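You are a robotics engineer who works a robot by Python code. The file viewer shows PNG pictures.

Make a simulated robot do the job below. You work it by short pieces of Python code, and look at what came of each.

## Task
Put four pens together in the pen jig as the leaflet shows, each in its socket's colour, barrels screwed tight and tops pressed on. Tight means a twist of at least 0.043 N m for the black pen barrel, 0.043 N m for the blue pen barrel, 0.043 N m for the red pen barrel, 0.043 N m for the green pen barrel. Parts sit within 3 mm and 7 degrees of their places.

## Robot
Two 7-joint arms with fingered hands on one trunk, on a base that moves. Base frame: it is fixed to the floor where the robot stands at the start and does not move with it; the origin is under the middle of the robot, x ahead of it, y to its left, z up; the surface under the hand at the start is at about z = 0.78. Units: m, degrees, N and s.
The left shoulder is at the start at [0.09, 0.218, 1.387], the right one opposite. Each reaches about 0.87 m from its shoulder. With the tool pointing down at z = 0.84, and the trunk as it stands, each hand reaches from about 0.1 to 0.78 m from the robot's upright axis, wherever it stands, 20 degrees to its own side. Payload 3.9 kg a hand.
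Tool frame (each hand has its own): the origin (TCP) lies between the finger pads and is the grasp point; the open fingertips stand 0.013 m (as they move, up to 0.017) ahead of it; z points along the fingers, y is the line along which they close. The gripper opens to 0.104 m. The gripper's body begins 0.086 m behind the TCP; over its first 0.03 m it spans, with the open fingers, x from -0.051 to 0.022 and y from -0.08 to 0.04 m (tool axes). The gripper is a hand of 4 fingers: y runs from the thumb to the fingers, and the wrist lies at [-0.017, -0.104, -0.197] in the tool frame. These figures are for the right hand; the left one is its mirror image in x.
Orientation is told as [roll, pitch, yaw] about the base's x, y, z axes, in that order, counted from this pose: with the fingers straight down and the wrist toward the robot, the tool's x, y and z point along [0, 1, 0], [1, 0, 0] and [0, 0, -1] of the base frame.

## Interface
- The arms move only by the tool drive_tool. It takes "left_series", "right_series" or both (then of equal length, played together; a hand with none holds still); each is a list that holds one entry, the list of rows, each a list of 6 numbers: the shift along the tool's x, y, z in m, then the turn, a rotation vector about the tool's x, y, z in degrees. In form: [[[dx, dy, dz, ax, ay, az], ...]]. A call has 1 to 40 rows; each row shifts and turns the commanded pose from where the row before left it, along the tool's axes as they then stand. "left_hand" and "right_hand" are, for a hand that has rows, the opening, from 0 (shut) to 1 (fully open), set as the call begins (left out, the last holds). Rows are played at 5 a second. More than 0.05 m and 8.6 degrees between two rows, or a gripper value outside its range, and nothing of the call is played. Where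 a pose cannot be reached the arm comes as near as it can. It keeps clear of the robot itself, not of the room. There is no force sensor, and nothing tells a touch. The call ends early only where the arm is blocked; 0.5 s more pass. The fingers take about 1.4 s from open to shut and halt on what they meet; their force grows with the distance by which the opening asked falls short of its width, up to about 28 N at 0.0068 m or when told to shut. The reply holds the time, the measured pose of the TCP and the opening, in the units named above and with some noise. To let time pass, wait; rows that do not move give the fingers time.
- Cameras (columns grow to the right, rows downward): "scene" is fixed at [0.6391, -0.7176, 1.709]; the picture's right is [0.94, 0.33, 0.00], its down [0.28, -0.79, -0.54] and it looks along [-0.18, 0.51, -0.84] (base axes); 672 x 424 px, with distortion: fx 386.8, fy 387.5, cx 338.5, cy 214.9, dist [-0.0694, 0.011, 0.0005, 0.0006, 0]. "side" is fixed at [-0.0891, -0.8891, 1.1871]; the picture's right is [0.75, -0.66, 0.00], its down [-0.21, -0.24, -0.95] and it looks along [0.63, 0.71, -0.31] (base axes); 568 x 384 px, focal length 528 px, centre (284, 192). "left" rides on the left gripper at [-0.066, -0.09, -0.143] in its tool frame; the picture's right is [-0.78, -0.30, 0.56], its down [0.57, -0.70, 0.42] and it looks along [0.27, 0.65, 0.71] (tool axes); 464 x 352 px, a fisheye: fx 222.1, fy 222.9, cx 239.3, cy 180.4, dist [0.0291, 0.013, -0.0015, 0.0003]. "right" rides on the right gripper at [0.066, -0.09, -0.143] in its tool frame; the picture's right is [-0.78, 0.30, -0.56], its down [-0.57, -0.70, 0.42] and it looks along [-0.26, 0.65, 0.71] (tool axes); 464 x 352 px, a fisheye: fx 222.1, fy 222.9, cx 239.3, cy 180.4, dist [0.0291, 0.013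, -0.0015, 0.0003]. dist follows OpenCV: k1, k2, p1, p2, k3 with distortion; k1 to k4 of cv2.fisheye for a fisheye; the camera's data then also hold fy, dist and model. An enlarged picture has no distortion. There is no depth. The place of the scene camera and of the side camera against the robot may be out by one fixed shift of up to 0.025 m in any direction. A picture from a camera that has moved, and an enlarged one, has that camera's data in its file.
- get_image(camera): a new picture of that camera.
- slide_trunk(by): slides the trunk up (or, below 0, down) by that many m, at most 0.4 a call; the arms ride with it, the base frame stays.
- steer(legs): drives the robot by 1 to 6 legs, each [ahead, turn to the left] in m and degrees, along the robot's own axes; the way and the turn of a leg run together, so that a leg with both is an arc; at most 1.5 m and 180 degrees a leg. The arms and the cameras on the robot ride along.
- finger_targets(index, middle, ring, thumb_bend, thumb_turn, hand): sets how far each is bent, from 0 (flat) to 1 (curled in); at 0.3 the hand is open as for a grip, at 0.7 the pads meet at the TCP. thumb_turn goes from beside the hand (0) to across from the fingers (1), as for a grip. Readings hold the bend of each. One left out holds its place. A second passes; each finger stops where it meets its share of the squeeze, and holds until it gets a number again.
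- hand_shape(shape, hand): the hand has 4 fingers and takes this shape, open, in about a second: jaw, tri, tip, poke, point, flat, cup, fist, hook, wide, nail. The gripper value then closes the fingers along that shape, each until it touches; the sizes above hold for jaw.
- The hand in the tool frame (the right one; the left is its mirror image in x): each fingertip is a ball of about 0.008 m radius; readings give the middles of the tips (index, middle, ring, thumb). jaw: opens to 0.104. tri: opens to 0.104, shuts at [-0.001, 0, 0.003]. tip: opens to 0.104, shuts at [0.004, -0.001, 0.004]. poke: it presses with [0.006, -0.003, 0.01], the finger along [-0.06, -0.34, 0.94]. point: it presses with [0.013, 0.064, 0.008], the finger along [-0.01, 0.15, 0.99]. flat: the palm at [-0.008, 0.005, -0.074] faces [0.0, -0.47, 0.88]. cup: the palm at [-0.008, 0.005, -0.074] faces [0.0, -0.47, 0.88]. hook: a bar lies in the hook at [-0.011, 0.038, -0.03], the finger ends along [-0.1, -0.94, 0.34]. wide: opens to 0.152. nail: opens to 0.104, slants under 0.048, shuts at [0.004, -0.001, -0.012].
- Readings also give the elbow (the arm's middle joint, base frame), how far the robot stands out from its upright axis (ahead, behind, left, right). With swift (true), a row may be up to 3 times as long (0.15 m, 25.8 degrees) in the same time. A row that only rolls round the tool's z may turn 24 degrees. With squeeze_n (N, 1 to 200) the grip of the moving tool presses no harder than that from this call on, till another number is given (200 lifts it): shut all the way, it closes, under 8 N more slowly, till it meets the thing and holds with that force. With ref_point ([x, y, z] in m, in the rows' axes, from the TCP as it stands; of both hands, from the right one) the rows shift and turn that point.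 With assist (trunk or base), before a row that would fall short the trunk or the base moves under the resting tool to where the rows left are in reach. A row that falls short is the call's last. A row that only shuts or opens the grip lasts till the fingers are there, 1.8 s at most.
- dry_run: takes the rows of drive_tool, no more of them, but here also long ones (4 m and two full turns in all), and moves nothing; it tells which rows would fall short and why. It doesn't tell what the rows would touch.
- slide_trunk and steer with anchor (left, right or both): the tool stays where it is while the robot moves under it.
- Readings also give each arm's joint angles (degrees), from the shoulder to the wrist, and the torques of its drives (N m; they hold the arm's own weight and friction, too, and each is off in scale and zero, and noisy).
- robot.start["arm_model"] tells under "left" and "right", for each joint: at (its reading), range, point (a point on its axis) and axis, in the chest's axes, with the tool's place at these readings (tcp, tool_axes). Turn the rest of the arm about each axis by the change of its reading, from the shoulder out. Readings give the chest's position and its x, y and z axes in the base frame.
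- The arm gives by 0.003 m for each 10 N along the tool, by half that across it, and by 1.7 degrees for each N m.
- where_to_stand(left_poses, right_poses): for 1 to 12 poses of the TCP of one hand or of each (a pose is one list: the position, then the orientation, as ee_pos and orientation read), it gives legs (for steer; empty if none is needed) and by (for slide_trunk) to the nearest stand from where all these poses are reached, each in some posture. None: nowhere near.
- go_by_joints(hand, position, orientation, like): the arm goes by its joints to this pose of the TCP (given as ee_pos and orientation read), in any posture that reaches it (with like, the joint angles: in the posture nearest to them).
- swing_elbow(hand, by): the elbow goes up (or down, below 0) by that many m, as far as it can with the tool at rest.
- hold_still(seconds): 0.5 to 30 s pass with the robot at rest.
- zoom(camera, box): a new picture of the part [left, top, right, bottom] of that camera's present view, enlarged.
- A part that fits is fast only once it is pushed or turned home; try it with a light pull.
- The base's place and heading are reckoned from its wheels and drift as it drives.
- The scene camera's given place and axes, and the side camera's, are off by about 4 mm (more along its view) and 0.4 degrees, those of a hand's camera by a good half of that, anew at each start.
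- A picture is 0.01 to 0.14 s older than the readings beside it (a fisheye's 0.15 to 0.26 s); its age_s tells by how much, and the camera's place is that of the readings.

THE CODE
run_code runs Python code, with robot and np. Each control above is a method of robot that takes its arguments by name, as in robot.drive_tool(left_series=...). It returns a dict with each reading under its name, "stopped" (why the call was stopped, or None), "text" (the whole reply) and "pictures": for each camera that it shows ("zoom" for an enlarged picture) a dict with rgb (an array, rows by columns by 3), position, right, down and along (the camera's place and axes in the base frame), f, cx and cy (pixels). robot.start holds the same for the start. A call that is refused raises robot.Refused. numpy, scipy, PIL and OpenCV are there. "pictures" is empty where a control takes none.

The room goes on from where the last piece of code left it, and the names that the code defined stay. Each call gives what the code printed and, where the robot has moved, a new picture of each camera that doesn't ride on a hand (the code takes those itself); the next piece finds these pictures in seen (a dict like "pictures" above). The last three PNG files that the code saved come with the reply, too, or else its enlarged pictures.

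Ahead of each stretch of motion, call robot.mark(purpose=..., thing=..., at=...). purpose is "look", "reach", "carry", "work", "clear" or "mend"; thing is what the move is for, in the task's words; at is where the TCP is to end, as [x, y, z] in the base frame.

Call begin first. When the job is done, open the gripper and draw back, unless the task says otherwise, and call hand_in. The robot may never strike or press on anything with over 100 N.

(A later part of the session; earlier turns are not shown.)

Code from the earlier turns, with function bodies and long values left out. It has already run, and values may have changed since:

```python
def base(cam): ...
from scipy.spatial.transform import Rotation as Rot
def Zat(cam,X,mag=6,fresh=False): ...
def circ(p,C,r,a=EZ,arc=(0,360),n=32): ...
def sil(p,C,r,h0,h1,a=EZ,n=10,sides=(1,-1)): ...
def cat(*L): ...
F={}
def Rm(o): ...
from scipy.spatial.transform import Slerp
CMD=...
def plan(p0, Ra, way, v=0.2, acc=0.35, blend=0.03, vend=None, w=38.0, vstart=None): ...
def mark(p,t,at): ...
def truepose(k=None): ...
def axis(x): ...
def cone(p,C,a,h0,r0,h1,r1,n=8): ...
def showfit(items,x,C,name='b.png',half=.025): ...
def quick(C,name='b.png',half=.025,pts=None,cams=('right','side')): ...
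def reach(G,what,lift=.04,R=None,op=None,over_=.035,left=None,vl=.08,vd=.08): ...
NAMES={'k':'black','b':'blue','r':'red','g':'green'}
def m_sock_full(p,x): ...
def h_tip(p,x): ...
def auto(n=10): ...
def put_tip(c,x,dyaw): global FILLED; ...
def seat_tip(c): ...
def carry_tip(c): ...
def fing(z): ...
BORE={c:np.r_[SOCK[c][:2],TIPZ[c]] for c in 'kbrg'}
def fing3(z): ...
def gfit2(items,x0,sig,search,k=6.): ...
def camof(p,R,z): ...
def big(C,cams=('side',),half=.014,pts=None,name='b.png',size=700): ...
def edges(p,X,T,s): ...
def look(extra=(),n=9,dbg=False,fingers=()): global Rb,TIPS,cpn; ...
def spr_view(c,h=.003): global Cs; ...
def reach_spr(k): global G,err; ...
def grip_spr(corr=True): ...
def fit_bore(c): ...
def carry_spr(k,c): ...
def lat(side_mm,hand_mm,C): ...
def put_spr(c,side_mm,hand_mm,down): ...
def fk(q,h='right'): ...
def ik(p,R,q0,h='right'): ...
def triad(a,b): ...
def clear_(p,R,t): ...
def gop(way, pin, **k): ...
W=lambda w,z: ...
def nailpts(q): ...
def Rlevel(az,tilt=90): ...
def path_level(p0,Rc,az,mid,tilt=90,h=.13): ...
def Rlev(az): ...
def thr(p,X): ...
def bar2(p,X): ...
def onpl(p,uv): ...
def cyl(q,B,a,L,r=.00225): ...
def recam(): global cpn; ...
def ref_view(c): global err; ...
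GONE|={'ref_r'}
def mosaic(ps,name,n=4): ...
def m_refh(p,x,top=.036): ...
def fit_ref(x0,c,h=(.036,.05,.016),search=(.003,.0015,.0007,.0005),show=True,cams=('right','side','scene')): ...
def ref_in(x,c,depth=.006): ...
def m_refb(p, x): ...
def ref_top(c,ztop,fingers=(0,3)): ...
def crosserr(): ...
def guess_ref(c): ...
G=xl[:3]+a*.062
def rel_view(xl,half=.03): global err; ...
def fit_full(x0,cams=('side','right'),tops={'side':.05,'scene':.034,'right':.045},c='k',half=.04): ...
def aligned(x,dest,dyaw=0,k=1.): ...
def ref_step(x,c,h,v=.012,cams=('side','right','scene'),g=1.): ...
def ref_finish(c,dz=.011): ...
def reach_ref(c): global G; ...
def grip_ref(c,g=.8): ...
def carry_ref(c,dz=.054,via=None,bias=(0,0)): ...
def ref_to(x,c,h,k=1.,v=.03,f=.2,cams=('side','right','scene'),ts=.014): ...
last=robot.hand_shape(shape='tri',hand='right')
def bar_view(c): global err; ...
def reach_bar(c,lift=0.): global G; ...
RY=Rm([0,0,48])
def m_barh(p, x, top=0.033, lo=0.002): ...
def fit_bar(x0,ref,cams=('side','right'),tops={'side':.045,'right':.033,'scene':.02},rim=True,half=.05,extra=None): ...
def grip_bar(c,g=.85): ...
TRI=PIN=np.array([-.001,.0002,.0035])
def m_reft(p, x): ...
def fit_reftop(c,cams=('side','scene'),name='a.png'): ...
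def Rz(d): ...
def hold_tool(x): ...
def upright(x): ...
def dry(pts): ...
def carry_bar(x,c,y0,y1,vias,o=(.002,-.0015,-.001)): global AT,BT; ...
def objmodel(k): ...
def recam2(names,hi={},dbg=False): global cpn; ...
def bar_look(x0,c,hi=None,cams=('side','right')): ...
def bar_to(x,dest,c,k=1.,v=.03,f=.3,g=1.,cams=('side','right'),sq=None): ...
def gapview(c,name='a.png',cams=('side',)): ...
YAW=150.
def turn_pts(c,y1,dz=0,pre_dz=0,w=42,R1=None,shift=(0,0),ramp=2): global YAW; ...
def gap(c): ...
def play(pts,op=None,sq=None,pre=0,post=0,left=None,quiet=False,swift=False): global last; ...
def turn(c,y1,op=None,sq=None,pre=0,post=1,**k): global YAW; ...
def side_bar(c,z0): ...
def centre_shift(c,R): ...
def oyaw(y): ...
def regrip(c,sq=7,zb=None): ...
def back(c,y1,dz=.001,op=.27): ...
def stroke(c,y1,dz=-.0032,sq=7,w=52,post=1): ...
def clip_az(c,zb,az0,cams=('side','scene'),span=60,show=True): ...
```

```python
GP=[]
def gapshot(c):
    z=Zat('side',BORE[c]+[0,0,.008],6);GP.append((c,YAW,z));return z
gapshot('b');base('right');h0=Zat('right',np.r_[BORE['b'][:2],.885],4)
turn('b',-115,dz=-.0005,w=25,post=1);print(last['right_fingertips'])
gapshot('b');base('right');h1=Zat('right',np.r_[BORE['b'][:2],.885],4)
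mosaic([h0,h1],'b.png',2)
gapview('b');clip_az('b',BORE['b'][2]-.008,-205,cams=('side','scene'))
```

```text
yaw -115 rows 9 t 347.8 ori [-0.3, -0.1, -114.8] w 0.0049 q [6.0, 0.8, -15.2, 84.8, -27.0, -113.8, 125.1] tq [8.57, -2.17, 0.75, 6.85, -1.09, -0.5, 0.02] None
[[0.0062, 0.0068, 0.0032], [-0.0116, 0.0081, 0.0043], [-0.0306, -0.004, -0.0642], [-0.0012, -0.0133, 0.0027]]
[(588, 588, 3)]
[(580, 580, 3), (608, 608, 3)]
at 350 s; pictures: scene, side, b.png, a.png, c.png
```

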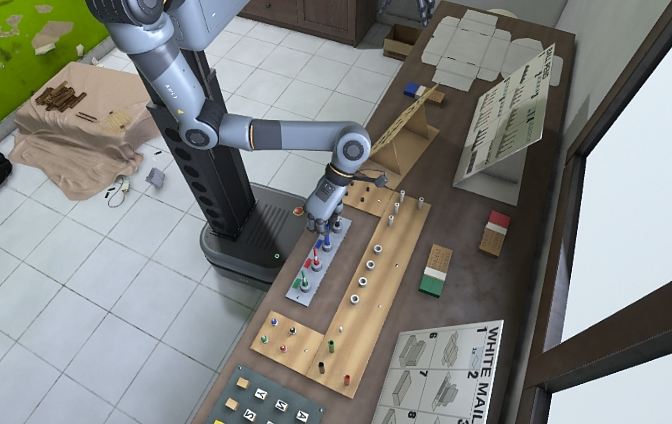

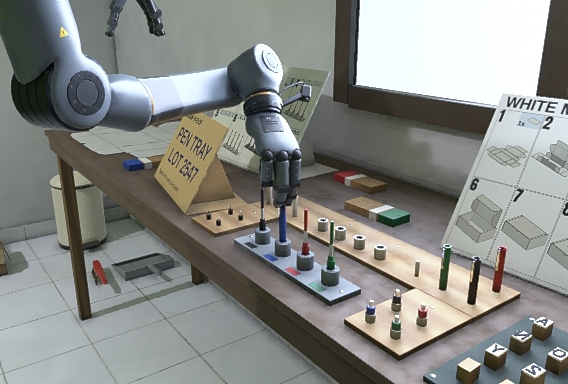

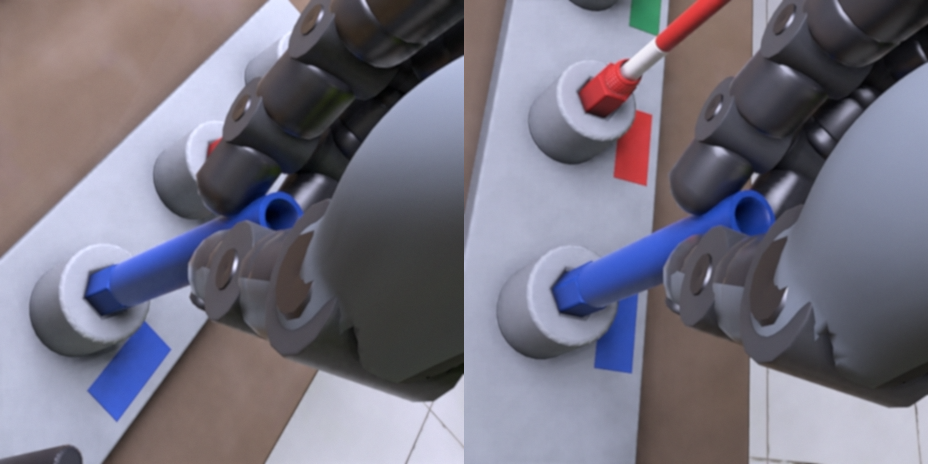

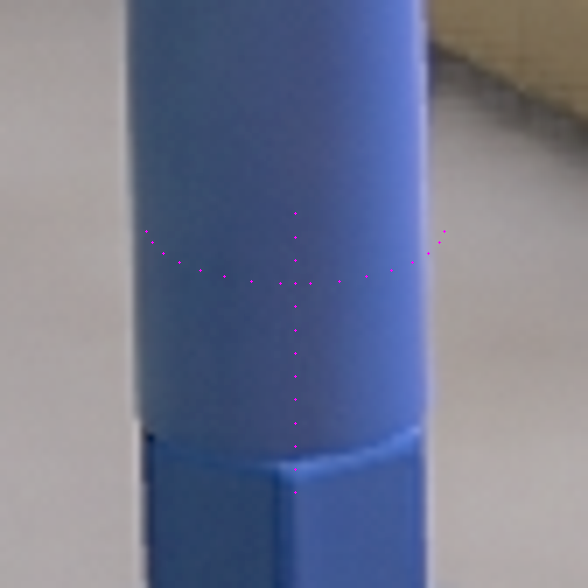

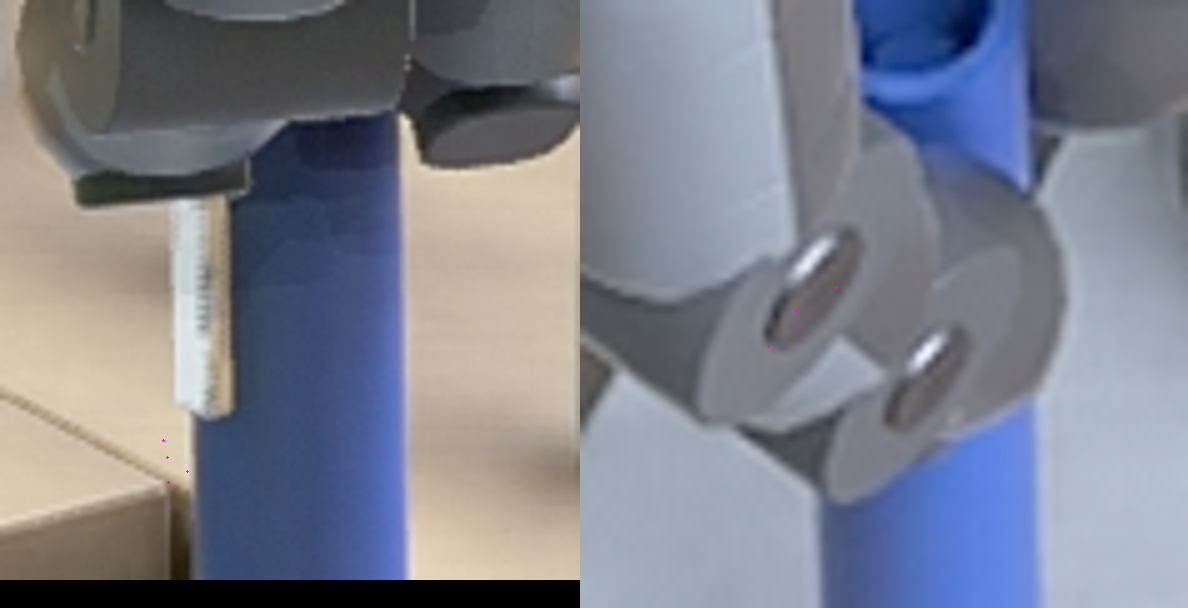

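```python
turn('b',-127,dz=0,w=15,post=1,op=0,sq=14,pre=1);print(last['right_fingertips'])
gapview('b');clip_az('b',BORE['b'][2]-.008,-183,cams=('side',))
```

```text
yaw -127 rows 6 t 353.8 ori [-0.1, -0.1, -126.6] w 0.0025 q [9.6, -6.3, -5.7, 79.6, -32.6, -115.2, 129.9] tq [8.88, -2.91, -0.06, 6.15, -0.72, -0.33, 0.06] None
[[0.0064, 0.007, 0.0035], [-0.0108, 0.007, 0.0043], [-0.0306, -0.004, -0.0642], [-0.0014, -0.0122, 0.0033]]
[(588, 588, 3)]
[(570, 570, 3)]
at 354 s; pictures: scene, side, a.png, c.png
```

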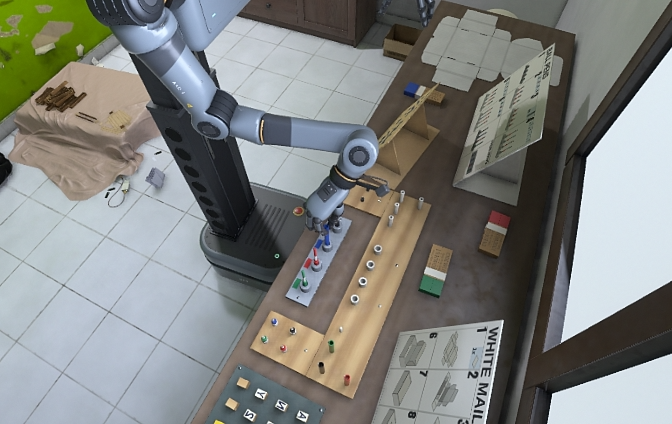

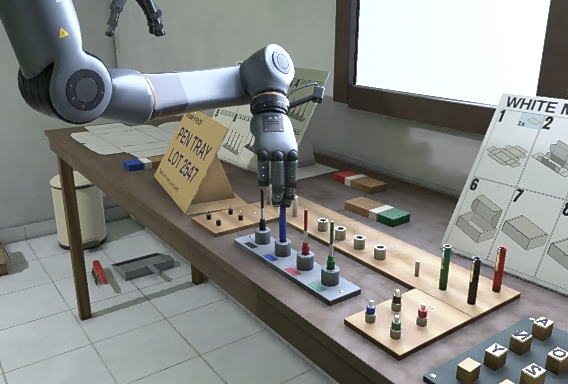

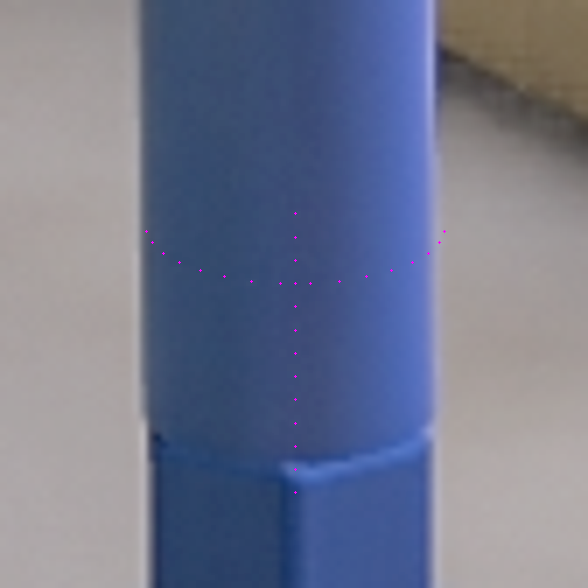

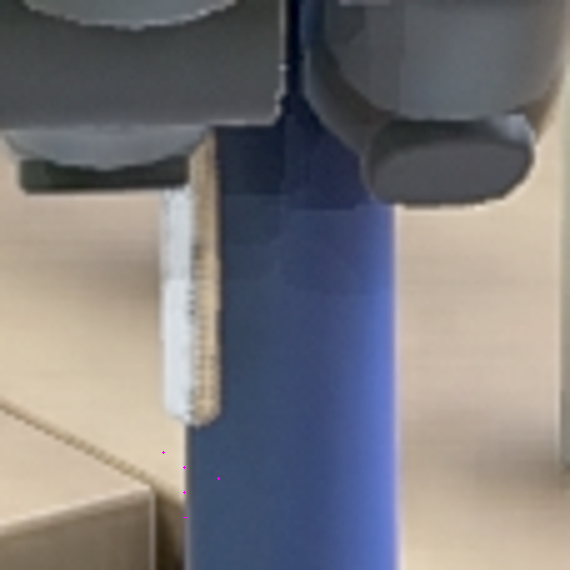

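```python
GONE|={'refSb'};F['penSb']=np.array([*BORE['b'][:2],.8972])
_objmodel2=objmodel
def objmodel(k):
    if k[:4]=='penS':return lambda p:cat(sil(p,F[k],.006,-.068,-.036,n=16),circ(p,F[k],.0059,n=20))
    return _objmodel2(k)
GONE|={'penSb'}
def reach_bar(c,yaw,o=(.0018,-.0005,-.0005)):
    global G,RY,YAW
    RY=Rm([0,0,yaw]);G=np.array([*F['bar_'+c][:2],.8586-.012])
    tgt=G-RY@PIN-np.array(o);p0,Rc=CMD['right']
    mark('clear',NAMES[prev]+' barrel',p0+[0,0,.04]);play([],op=.27,pre=1,quiet=True)
    mark('reach',NAMES[c]+' barrel',tgt)
    mid=(p0+tgt)/2;mid[2]=.93
    Rmid=Slerp([0,1],Rot.from_matrix([Rc,RY]))(.55).as_matrix()
    pts=plan(p0,Rc,[(p0+[0,0,.018],Rc,.08),(p0+[0,0,.042],Rc,.15),(mid,Rmid),(tgt+[0,0,.045],RY),(tgt,RY,.06)],blend=.018)
    if not dry(pts):return
    play(pts,post=2,quiet=True);YAW=float(yaw)
    bar_view(c)
prev='b'
reach_bar('g',-80)
gapview('b');clip_az('b',BORE['b'][2]-.008,-187,cams=('side','scene'))
```

```text
15 right hand would fall short: row 2, 3 (row 2: the arm would meet the robot's body; short by 0.012 m and 0.0 degrees; another posture of the arm reaches the last pose; with assist the robot looks for a place from which the rows are in reach)
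[(588, 588, 3)]
[(570, 570, 3), (608, 608, 3)]
at 355 s; pictures: scene, side, a.png, c.png
```

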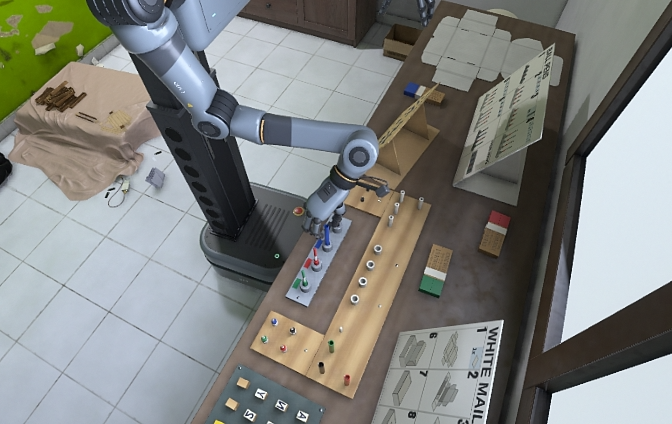

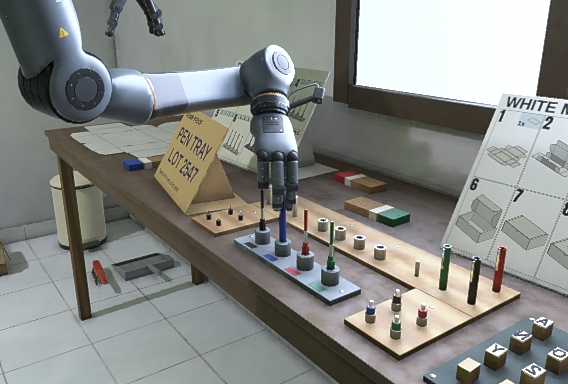

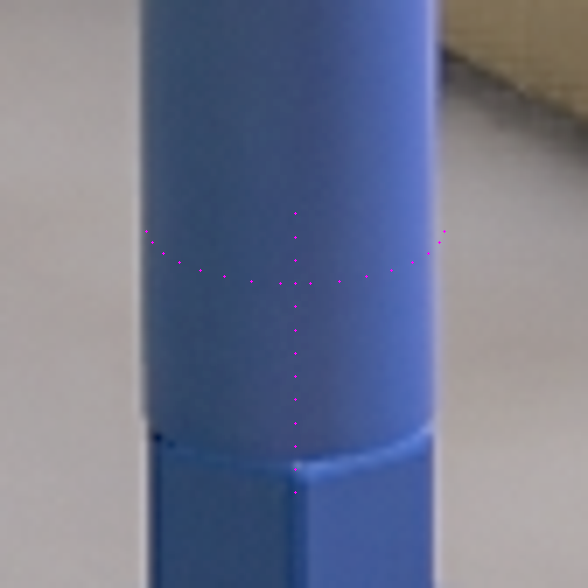

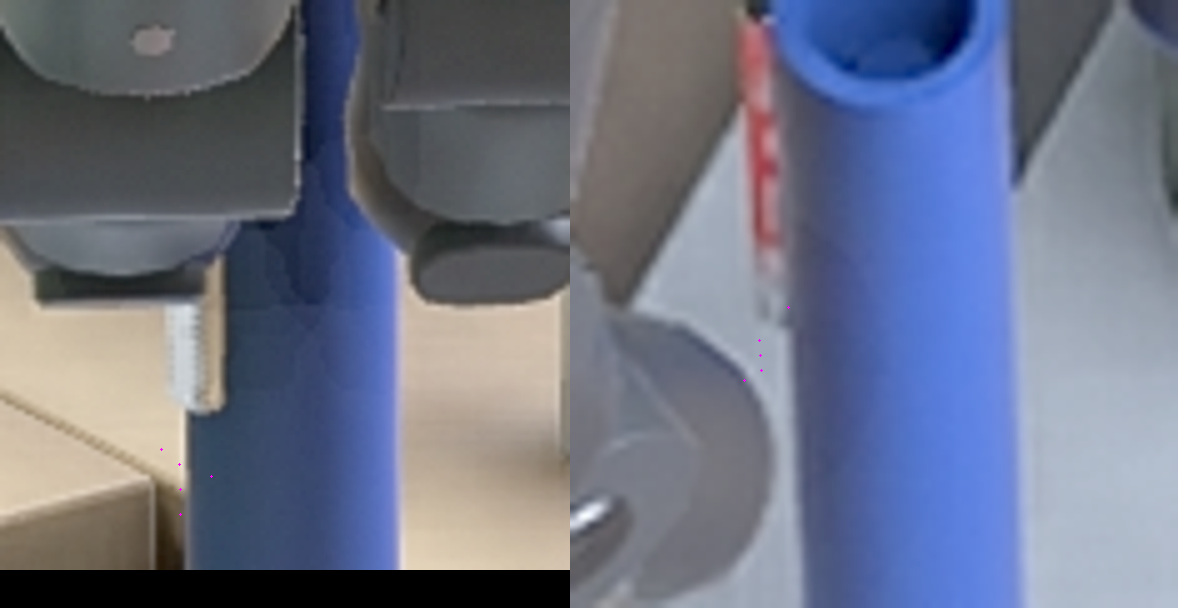

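```python
def reach_bar(c,yaw,o=(.0018,-.0005,-.0005),rel=True):
    global G,RY,YAW
    RY=Rm([0,0,yaw]);G=np.array([*F['bar_'+c][:2],.8586-.012])
    tgt=G-RY@PIN-np.array(o);p0,Rc=CMD['right']
    if rel:mark('clear',NAMES[prev]+' barrel',p0+[0,0,.04]);play([],op=.27,pre=1,quiet=True)
    mark('reach',NAMES[c]+' barrel',tgt)
    mid=(p0+tgt)/2;mid[2]=.93;dy=yaw-YAW;d1=np.clip(dy,-12,12);d2=np.clip(dy,-24,24)
    pts=plan(p0,Rc,[(p0+[0,0,.014],Rz(d1)@Rc,.08),(p0+[0,0,.042],Rz(d2)@Rc,.15),(mid,Rm([0,0,YAW+d2+.6*(dy-d2)])),(tgt+[0,0,.045],RY),(tgt,RY,.06)],blend=.015)
    if not dry(pts):return
    play(pts,post=2,quiet=True);YAW=float(yaw)
    bar_view(c)
reach_bar('g',-80,rel=False)
```

```text
16 every row is in reach
pnp ['bar_g', 'bar_r'] q 0.054 tips [[0.009, 0.0221, 0.0032], [-0.0105, 0.0216, 0.0036], [0.0004, -0.0222, 0.0031]]
true [ 0.547  -0.5178  0.8522] true-cmd [0.0025 0.0023 0.0016] true-read [ 0.002   0.0003 -0.0007] eul [ -0.0518   0.0726 -79.7654] pinch [ 0.5516 -0.5169  0.849 ]
err [0.6606 2.806  2.0701] tool [ 1.1468 -2.6466 -2.0678]
[(840, 840, 3), (738, 738, 3)]
at 359 s; pictures: scene, side, b.png
```

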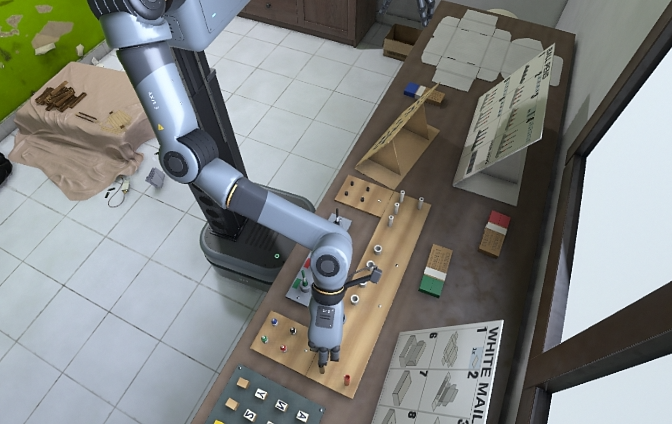

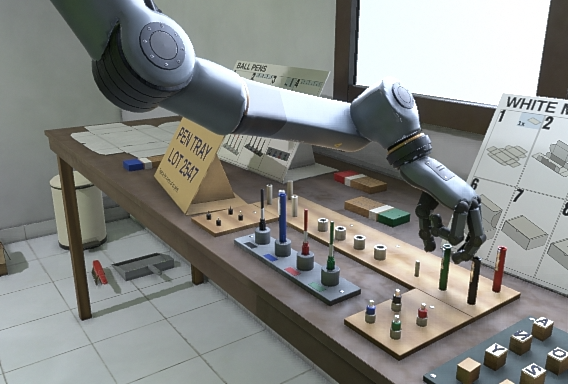

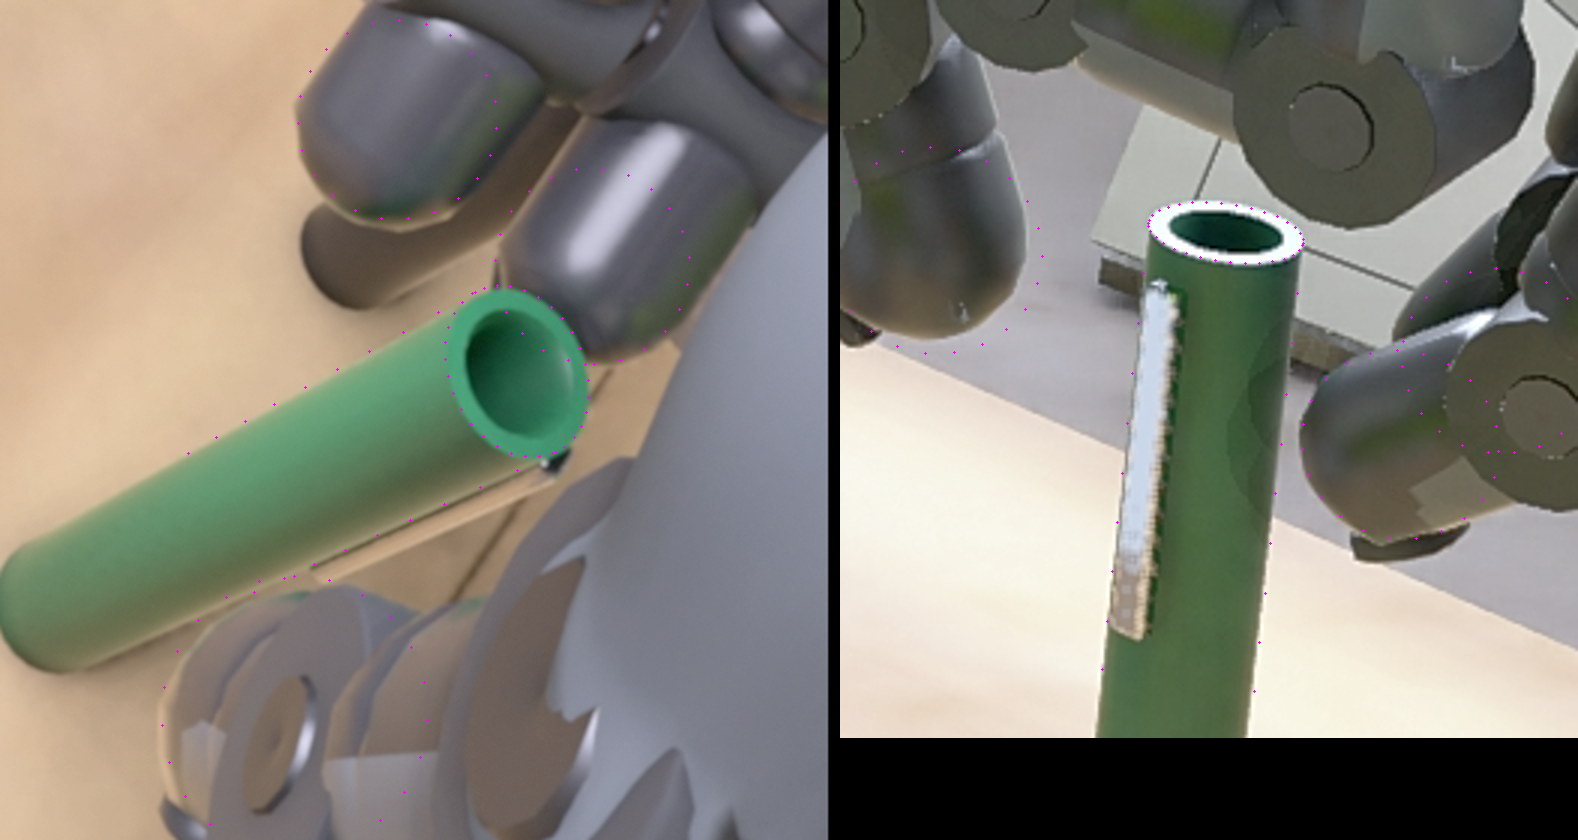

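```python
x=grip_bar('g');xb=x.copy()
```

```text
t 360.9 stop None pos [0.5451, -0.5205, 0.8519] cmd [ 0.544  -0.5225  0.8488] ori [0.1, 0.1, -79.8] w 0.0015 tips [[0.0073, 0.0087, 0.0039], [-0.0114, 0.0056, 0.0047], [-0.0297, -0.0073, -0.0605], [0.0002, -0.0114, 0.0025]]
[0.69, 0.7, 0.99, 0.68, 1.0]
pnp ['bar_r'] q 0.091 tips [[0.0073, 0.009, 0.0037], [-0.0114, 0.0057, 0.0047], [0.0003, -0.0115, 0.0022]]
true [ 0.5467 -0.5211  0.8521] true-cmd [0.0027 0.0014 0.0033] true-read [ 0.0016 -0.0006  0.0002] eul [ -0.0259   0.052  -79.8078] pinch [ 0.5502 -0.5192  0.8492]
q 0.105 bottom [-0.   0.6  0.7] top [ 0.3 -0.7 70.7] tilt [ 0.3 -1. ]
axis in tool [-0.0011  0.0002  0.0048]
at 361 s; pictures: scene, side, b.png
```

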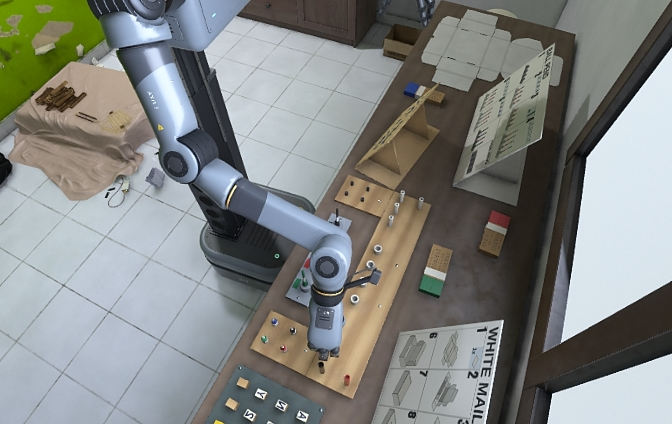

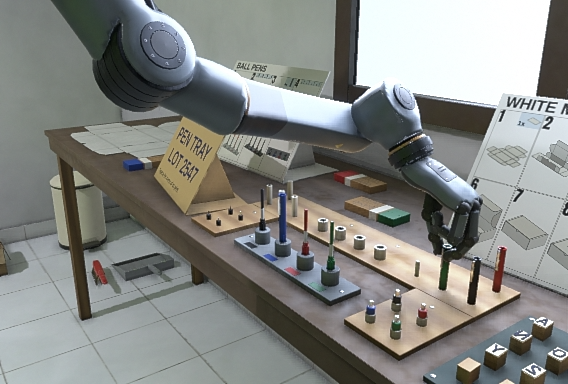

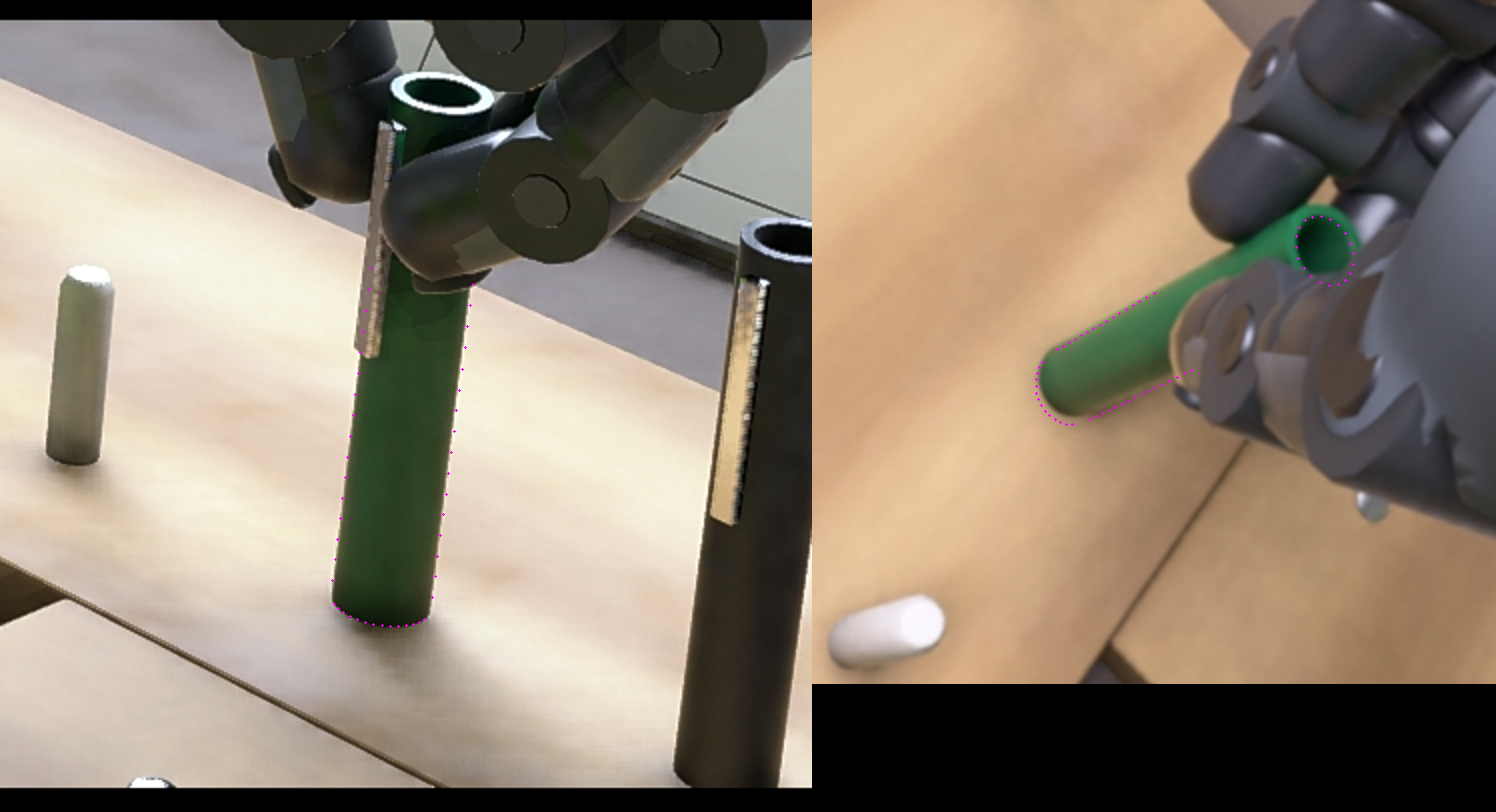

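```python
def carry_bar(x,c,y1,vias,o=(.0017,.001,.001)):
    global BT,AT,YAW
    y0=YAW;p,R=truepose();pin=R.T@(x[:3]+axis(x)*.058-p);AT=np.array([0,0,-1.]);BT=pin-AT*.058
    p0,Rc=CMD['right'];B0=p0+Rc@BT
    D=np.r_[BORE[c][:2],.8955]-np.array(o)
    way=[(B0+[0,0,.028],Rc,.05),(B0+[0,0,.095],Rm([0,0,y0+25]),.12)]+[(np.r_[v[:2],D[2]+.012],Rm([0,0,v[2]])) for v in vias]+[(D+[0,0,.010],Rm([0,0,y1-6])),(D,Rm([0,0,y1]),.03)]
    pts=[(P-R@BT,R) for P,R in plan(B0,Rc,way,v=.16,acc=.3,blend=.015,w=70)]
    if not dry(pts):return
    mark('carry',NAMES[c]+' barrel',pts[-1][0]-[0,0,.062]);play(pts,post=2,quiet=True,swift=True);YAW=float(y1)
    p=np.array(last['right_ee_pos'])+[.002,0,0];R=Rm(last['right_orientation'])
    return bar_look([*(p+R@BT),0,0],c,cams=('side','right'))
x=carry_bar(xb,'g',220,[(.485,-.455,60),(.445,-.41,150)])
```

```text
29 every row is in reach
pnp ['sock_g', 'refSg', 'refSr', 'hold_k', 'hold_g', 'sock_r', 'bar_k', 'bar_r'] q 0.093 tips [[0.0077, 0.0091, 0.004], [-0.0111, 0.005, 0.0033], [0.001, -0.0113, 0.0028]]
true [ 0.4324 -0.3983  0.9591] true-cmd [0.0012 0.0016 0.0018] true-read [ 0.0018  0.0008 -0.0023] eul [  -0.2847   -0.0866 -139.8439] pinch [ 0.436  -0.4009  0.9556]
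0.0019 [0.69, 0.71, 1.0, 0.68, 1.0]
recam [ 3.5 -1.3  2.2  2.2  8.5 -2.2] 0.081
q 0.07 bottom [ 0.5  2.7 62.2] top [ -0.1  -2.  132. ] tilt [-0.5 -3.8]
axis in tool [0.5 0.9 3.9] [2.3 2.9]
at 369 s; pictures: scene, side, b.png
```

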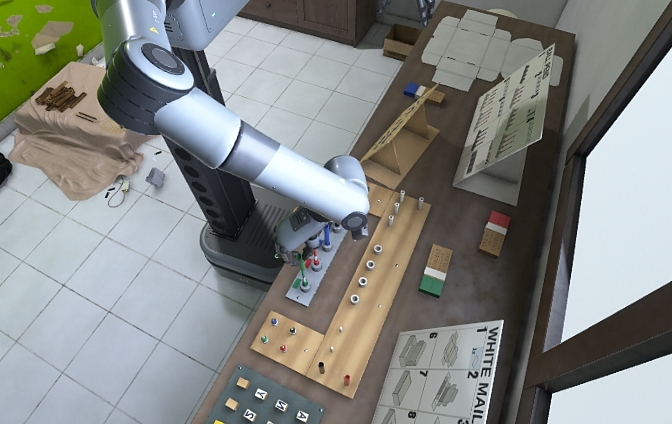

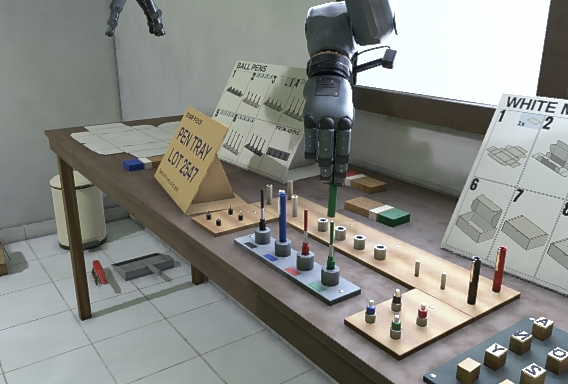

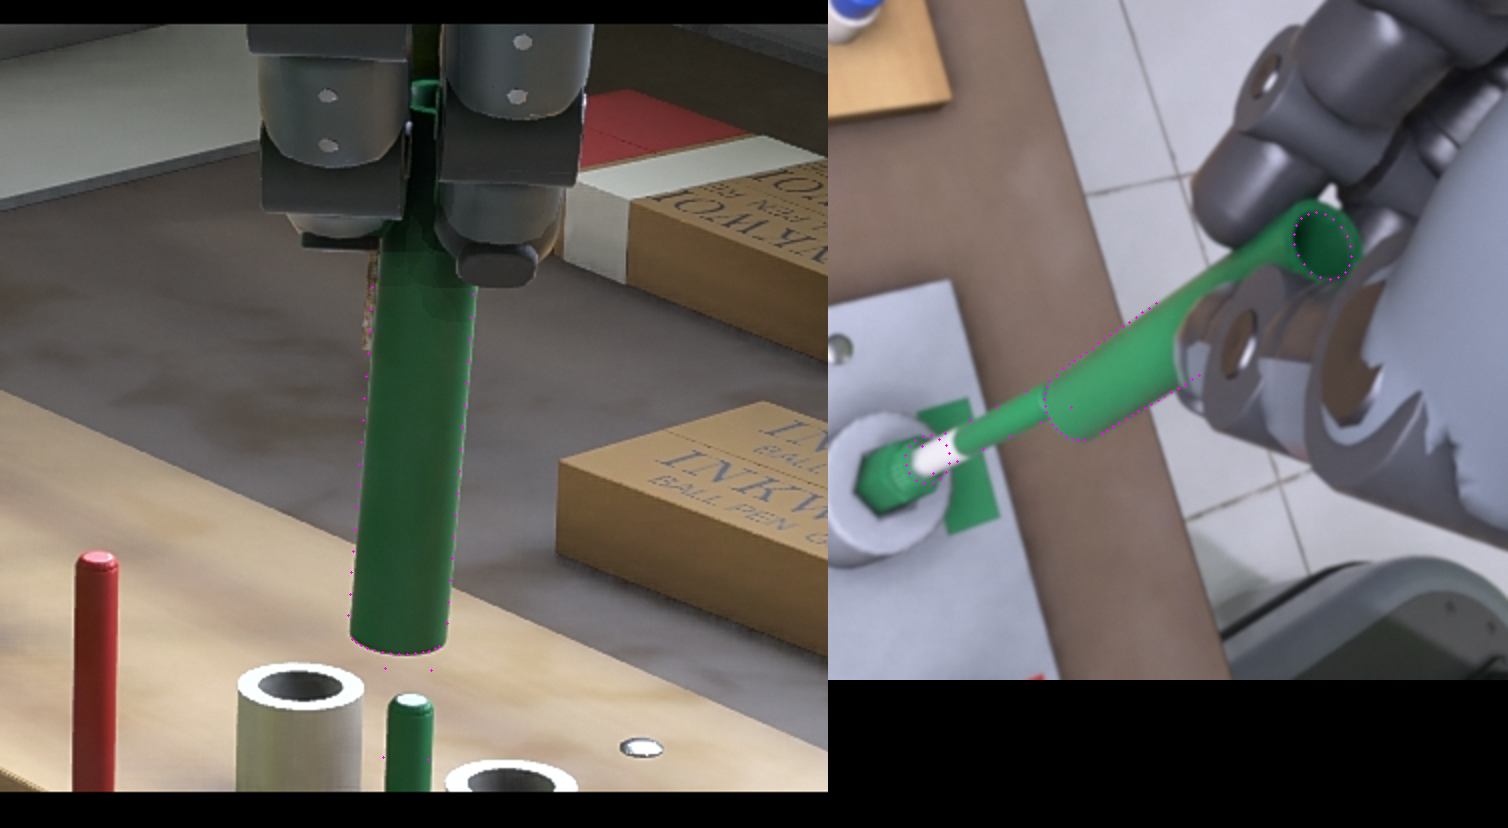

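```python
x=bar_to(x,BORE['g']+[0,0,.057],'g',f=.5,v=.015,cams=('side','right','scene'))
```

```text
pnp ['sock_g', 'refSr', 'hold_k', 'sock_r', 'bar_k', 'bar_r'] q 0.09 tips [[0.0077, 0.0091, 0.004], [-0.0112, 0.005, 0.0032], [0.001, -0.0113, 0.0027]]
true [ 0.4338 -0.3965  0.9538] true-cmd [0.0026 0.0019 0.0016] true-read [ 0.0028  0.0012 -0.0011] eul [   2.3152   -2.8861 -139.5116] pinch [ 0.4375 -0.3994  0.9506]
0.0019 [0.69, 0.71, 1.0, 0.68, 1.0]
recam [ 3.  -1.7  1.9  4.9  7.  -0.7] 0.079
q 0.093 bottom [ 1.   0.2 56.9] top [  1.5  -0.1 126.9] tilt [ 0.4 -0.2]
scaled 0.8210890233362144
axis in tool [0.8 1.2 3.9] [2.7 2.7]
at 371 s; pictures: scene, side, b.png
```

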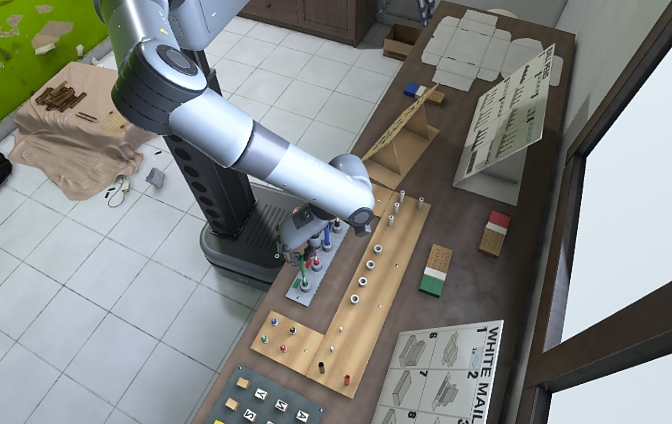

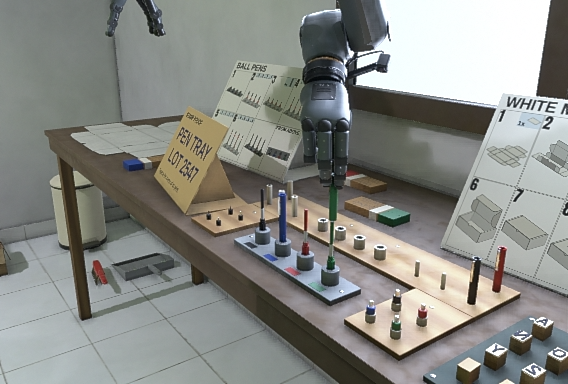

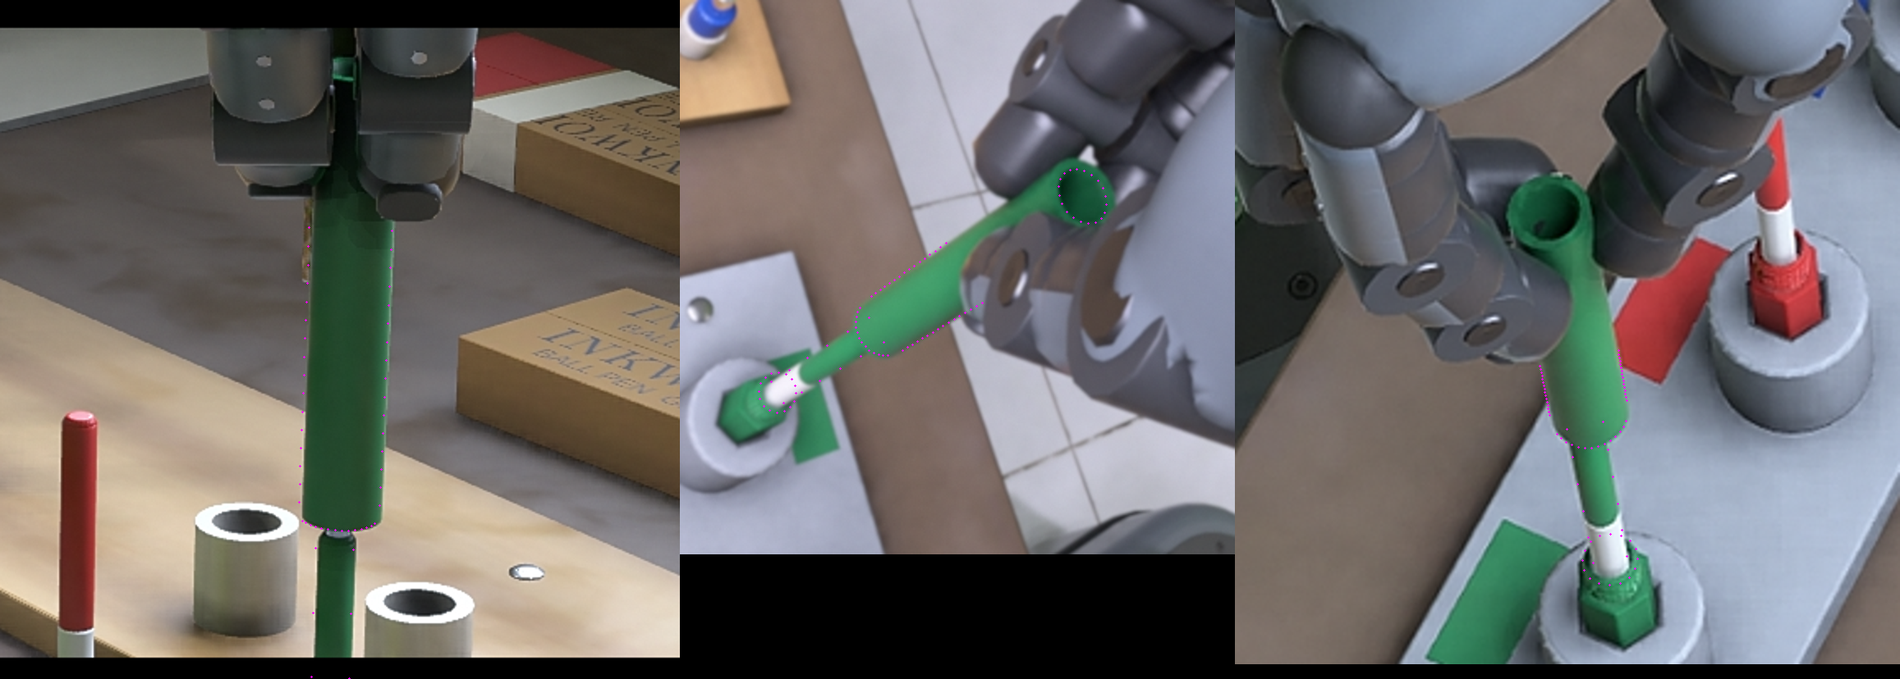

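```python
x=bar_to(x,BORE['g']+[0,0,.0025],'g',f=.03,v=.04,k=0.,g=.8,cams=('side','right','scene'))
```

```text
pnp ['sock_g', 'refSr', 'hold_k', 'sock_r', 'bar_k'] q 0.088 tips [[0.0068, 0.0082, 0.0035], [-0.0113, 0.0051, 0.0039], [0.0001, -0.0127, 0.0032]]
true [ 0.4327 -0.3972  0.8999] true-cmd [0.0023 0.0014 0.0021] true-read [ 0.0019  0.0016 -0.0021] eul [   2.3287   -2.9077 -139.5475] pinch [ 0.4365 -0.3986  0.8966]
0.0 [0.69, 0.71, 1.0, 0.69, 1.0]
recam [ 2.1 -0.6  1.4  2.2  5.6  1.4] 0.067
q 0.094 bottom [ 1.9 -1.7  2.3] top [-0.2  0.3 72.3] tilt [-1.7  1.7]
scaled 0.8467023172905526
axis in tool [0.2 0.8 4.6] [-0.1  3.1]
at 373 s; pictures: scene, side, b.png
```

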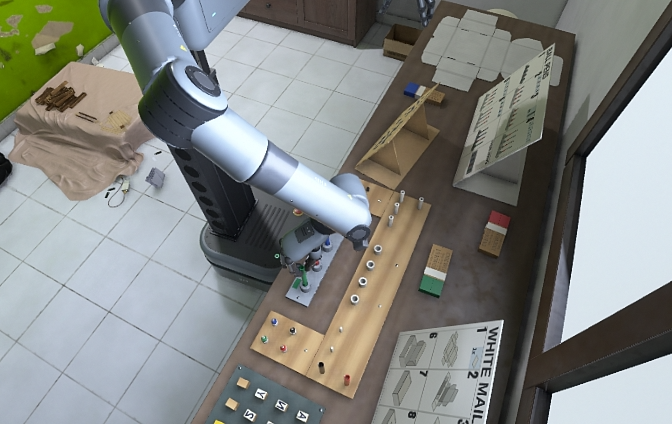

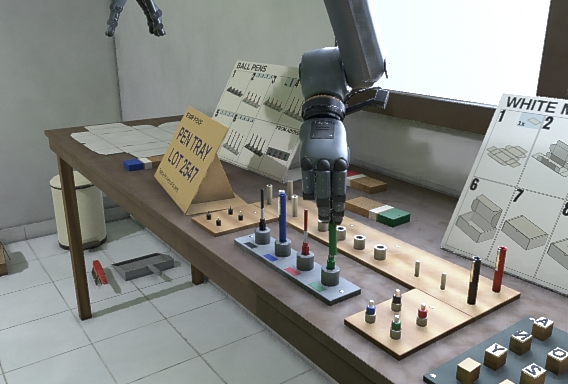

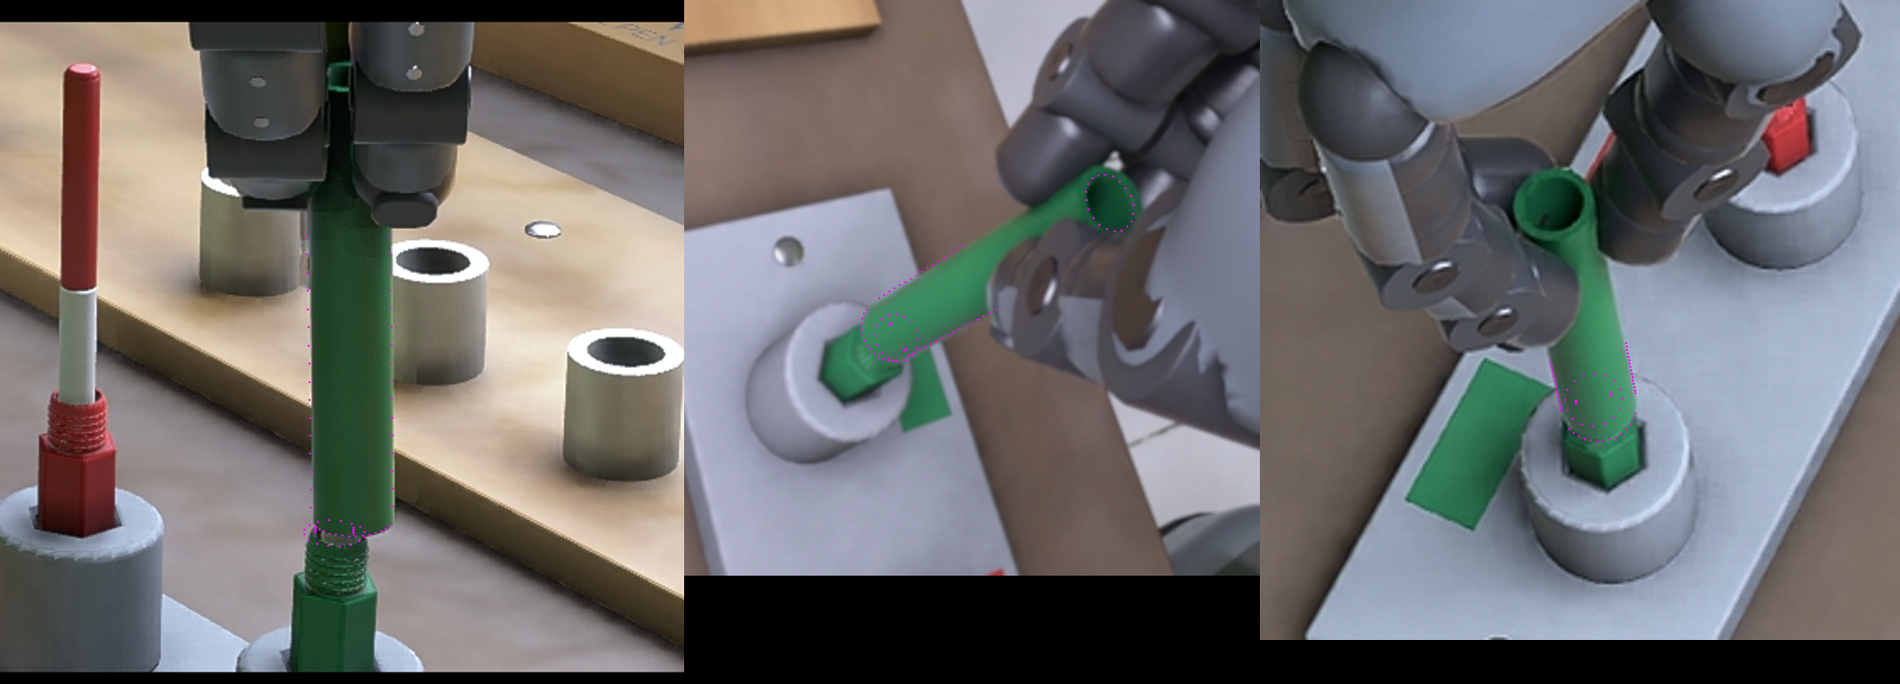

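```python
x=bar_to(x,BORE['g']+[0,0,.001],'g',f=.3,v=.008,k=1.,g=.9,cams=('side','right','scene'));gapview('g')
```

```text
code8:19: RuntimeWarning: invalid value encountered in sqrt
  d=np.linalg.norm(np.cross(p['position']-C,a));s=r/d;c=np.sqrt(1-s*s)
Traceback (most recent call last):
  File "code170", line 15, in bar_to
    return bar_look([*dest,x[3]*(1-k),x[4]*(1-k)],c,cams=cams)
  File "code170", line 2, in bar_look
    look(['sock_'+c],fingers=(0,1,3));p,R=status();print(last['right_width'],last['right_bend'])
    ~~~~^^^^^^^^^^^^^^^^^^^^^^^^^^^^^
  File "code45", line 49, in look
    x,q=gfit2(items,np.zeros(6+3*nf),[.0012]*3+[.0028]*3+[.0004]*3*nf,(.003,.002,.001,.0005))
        ~~~~~^^^^^^^^^^^^^^^^^^^^^^^^^^^^^^^^^^^^^^^^^^^^^^^^^^^^^^^^^^^^^^^^^^^^^^^^^^^^^^^^
  File "code40", line 8, in gfit2
    uv,n,w=edges(q,X,T,max(1.5,round(s*sc)));H,W=p['rgb'].shape[:2]
                               ~~~~~^^^^^^
ValueError: cannot convert float NaN to integer
at 374 s; pictures: scene, side, 2000_zoom.png, 2001_zoom.png, 2002_zoom.png
```

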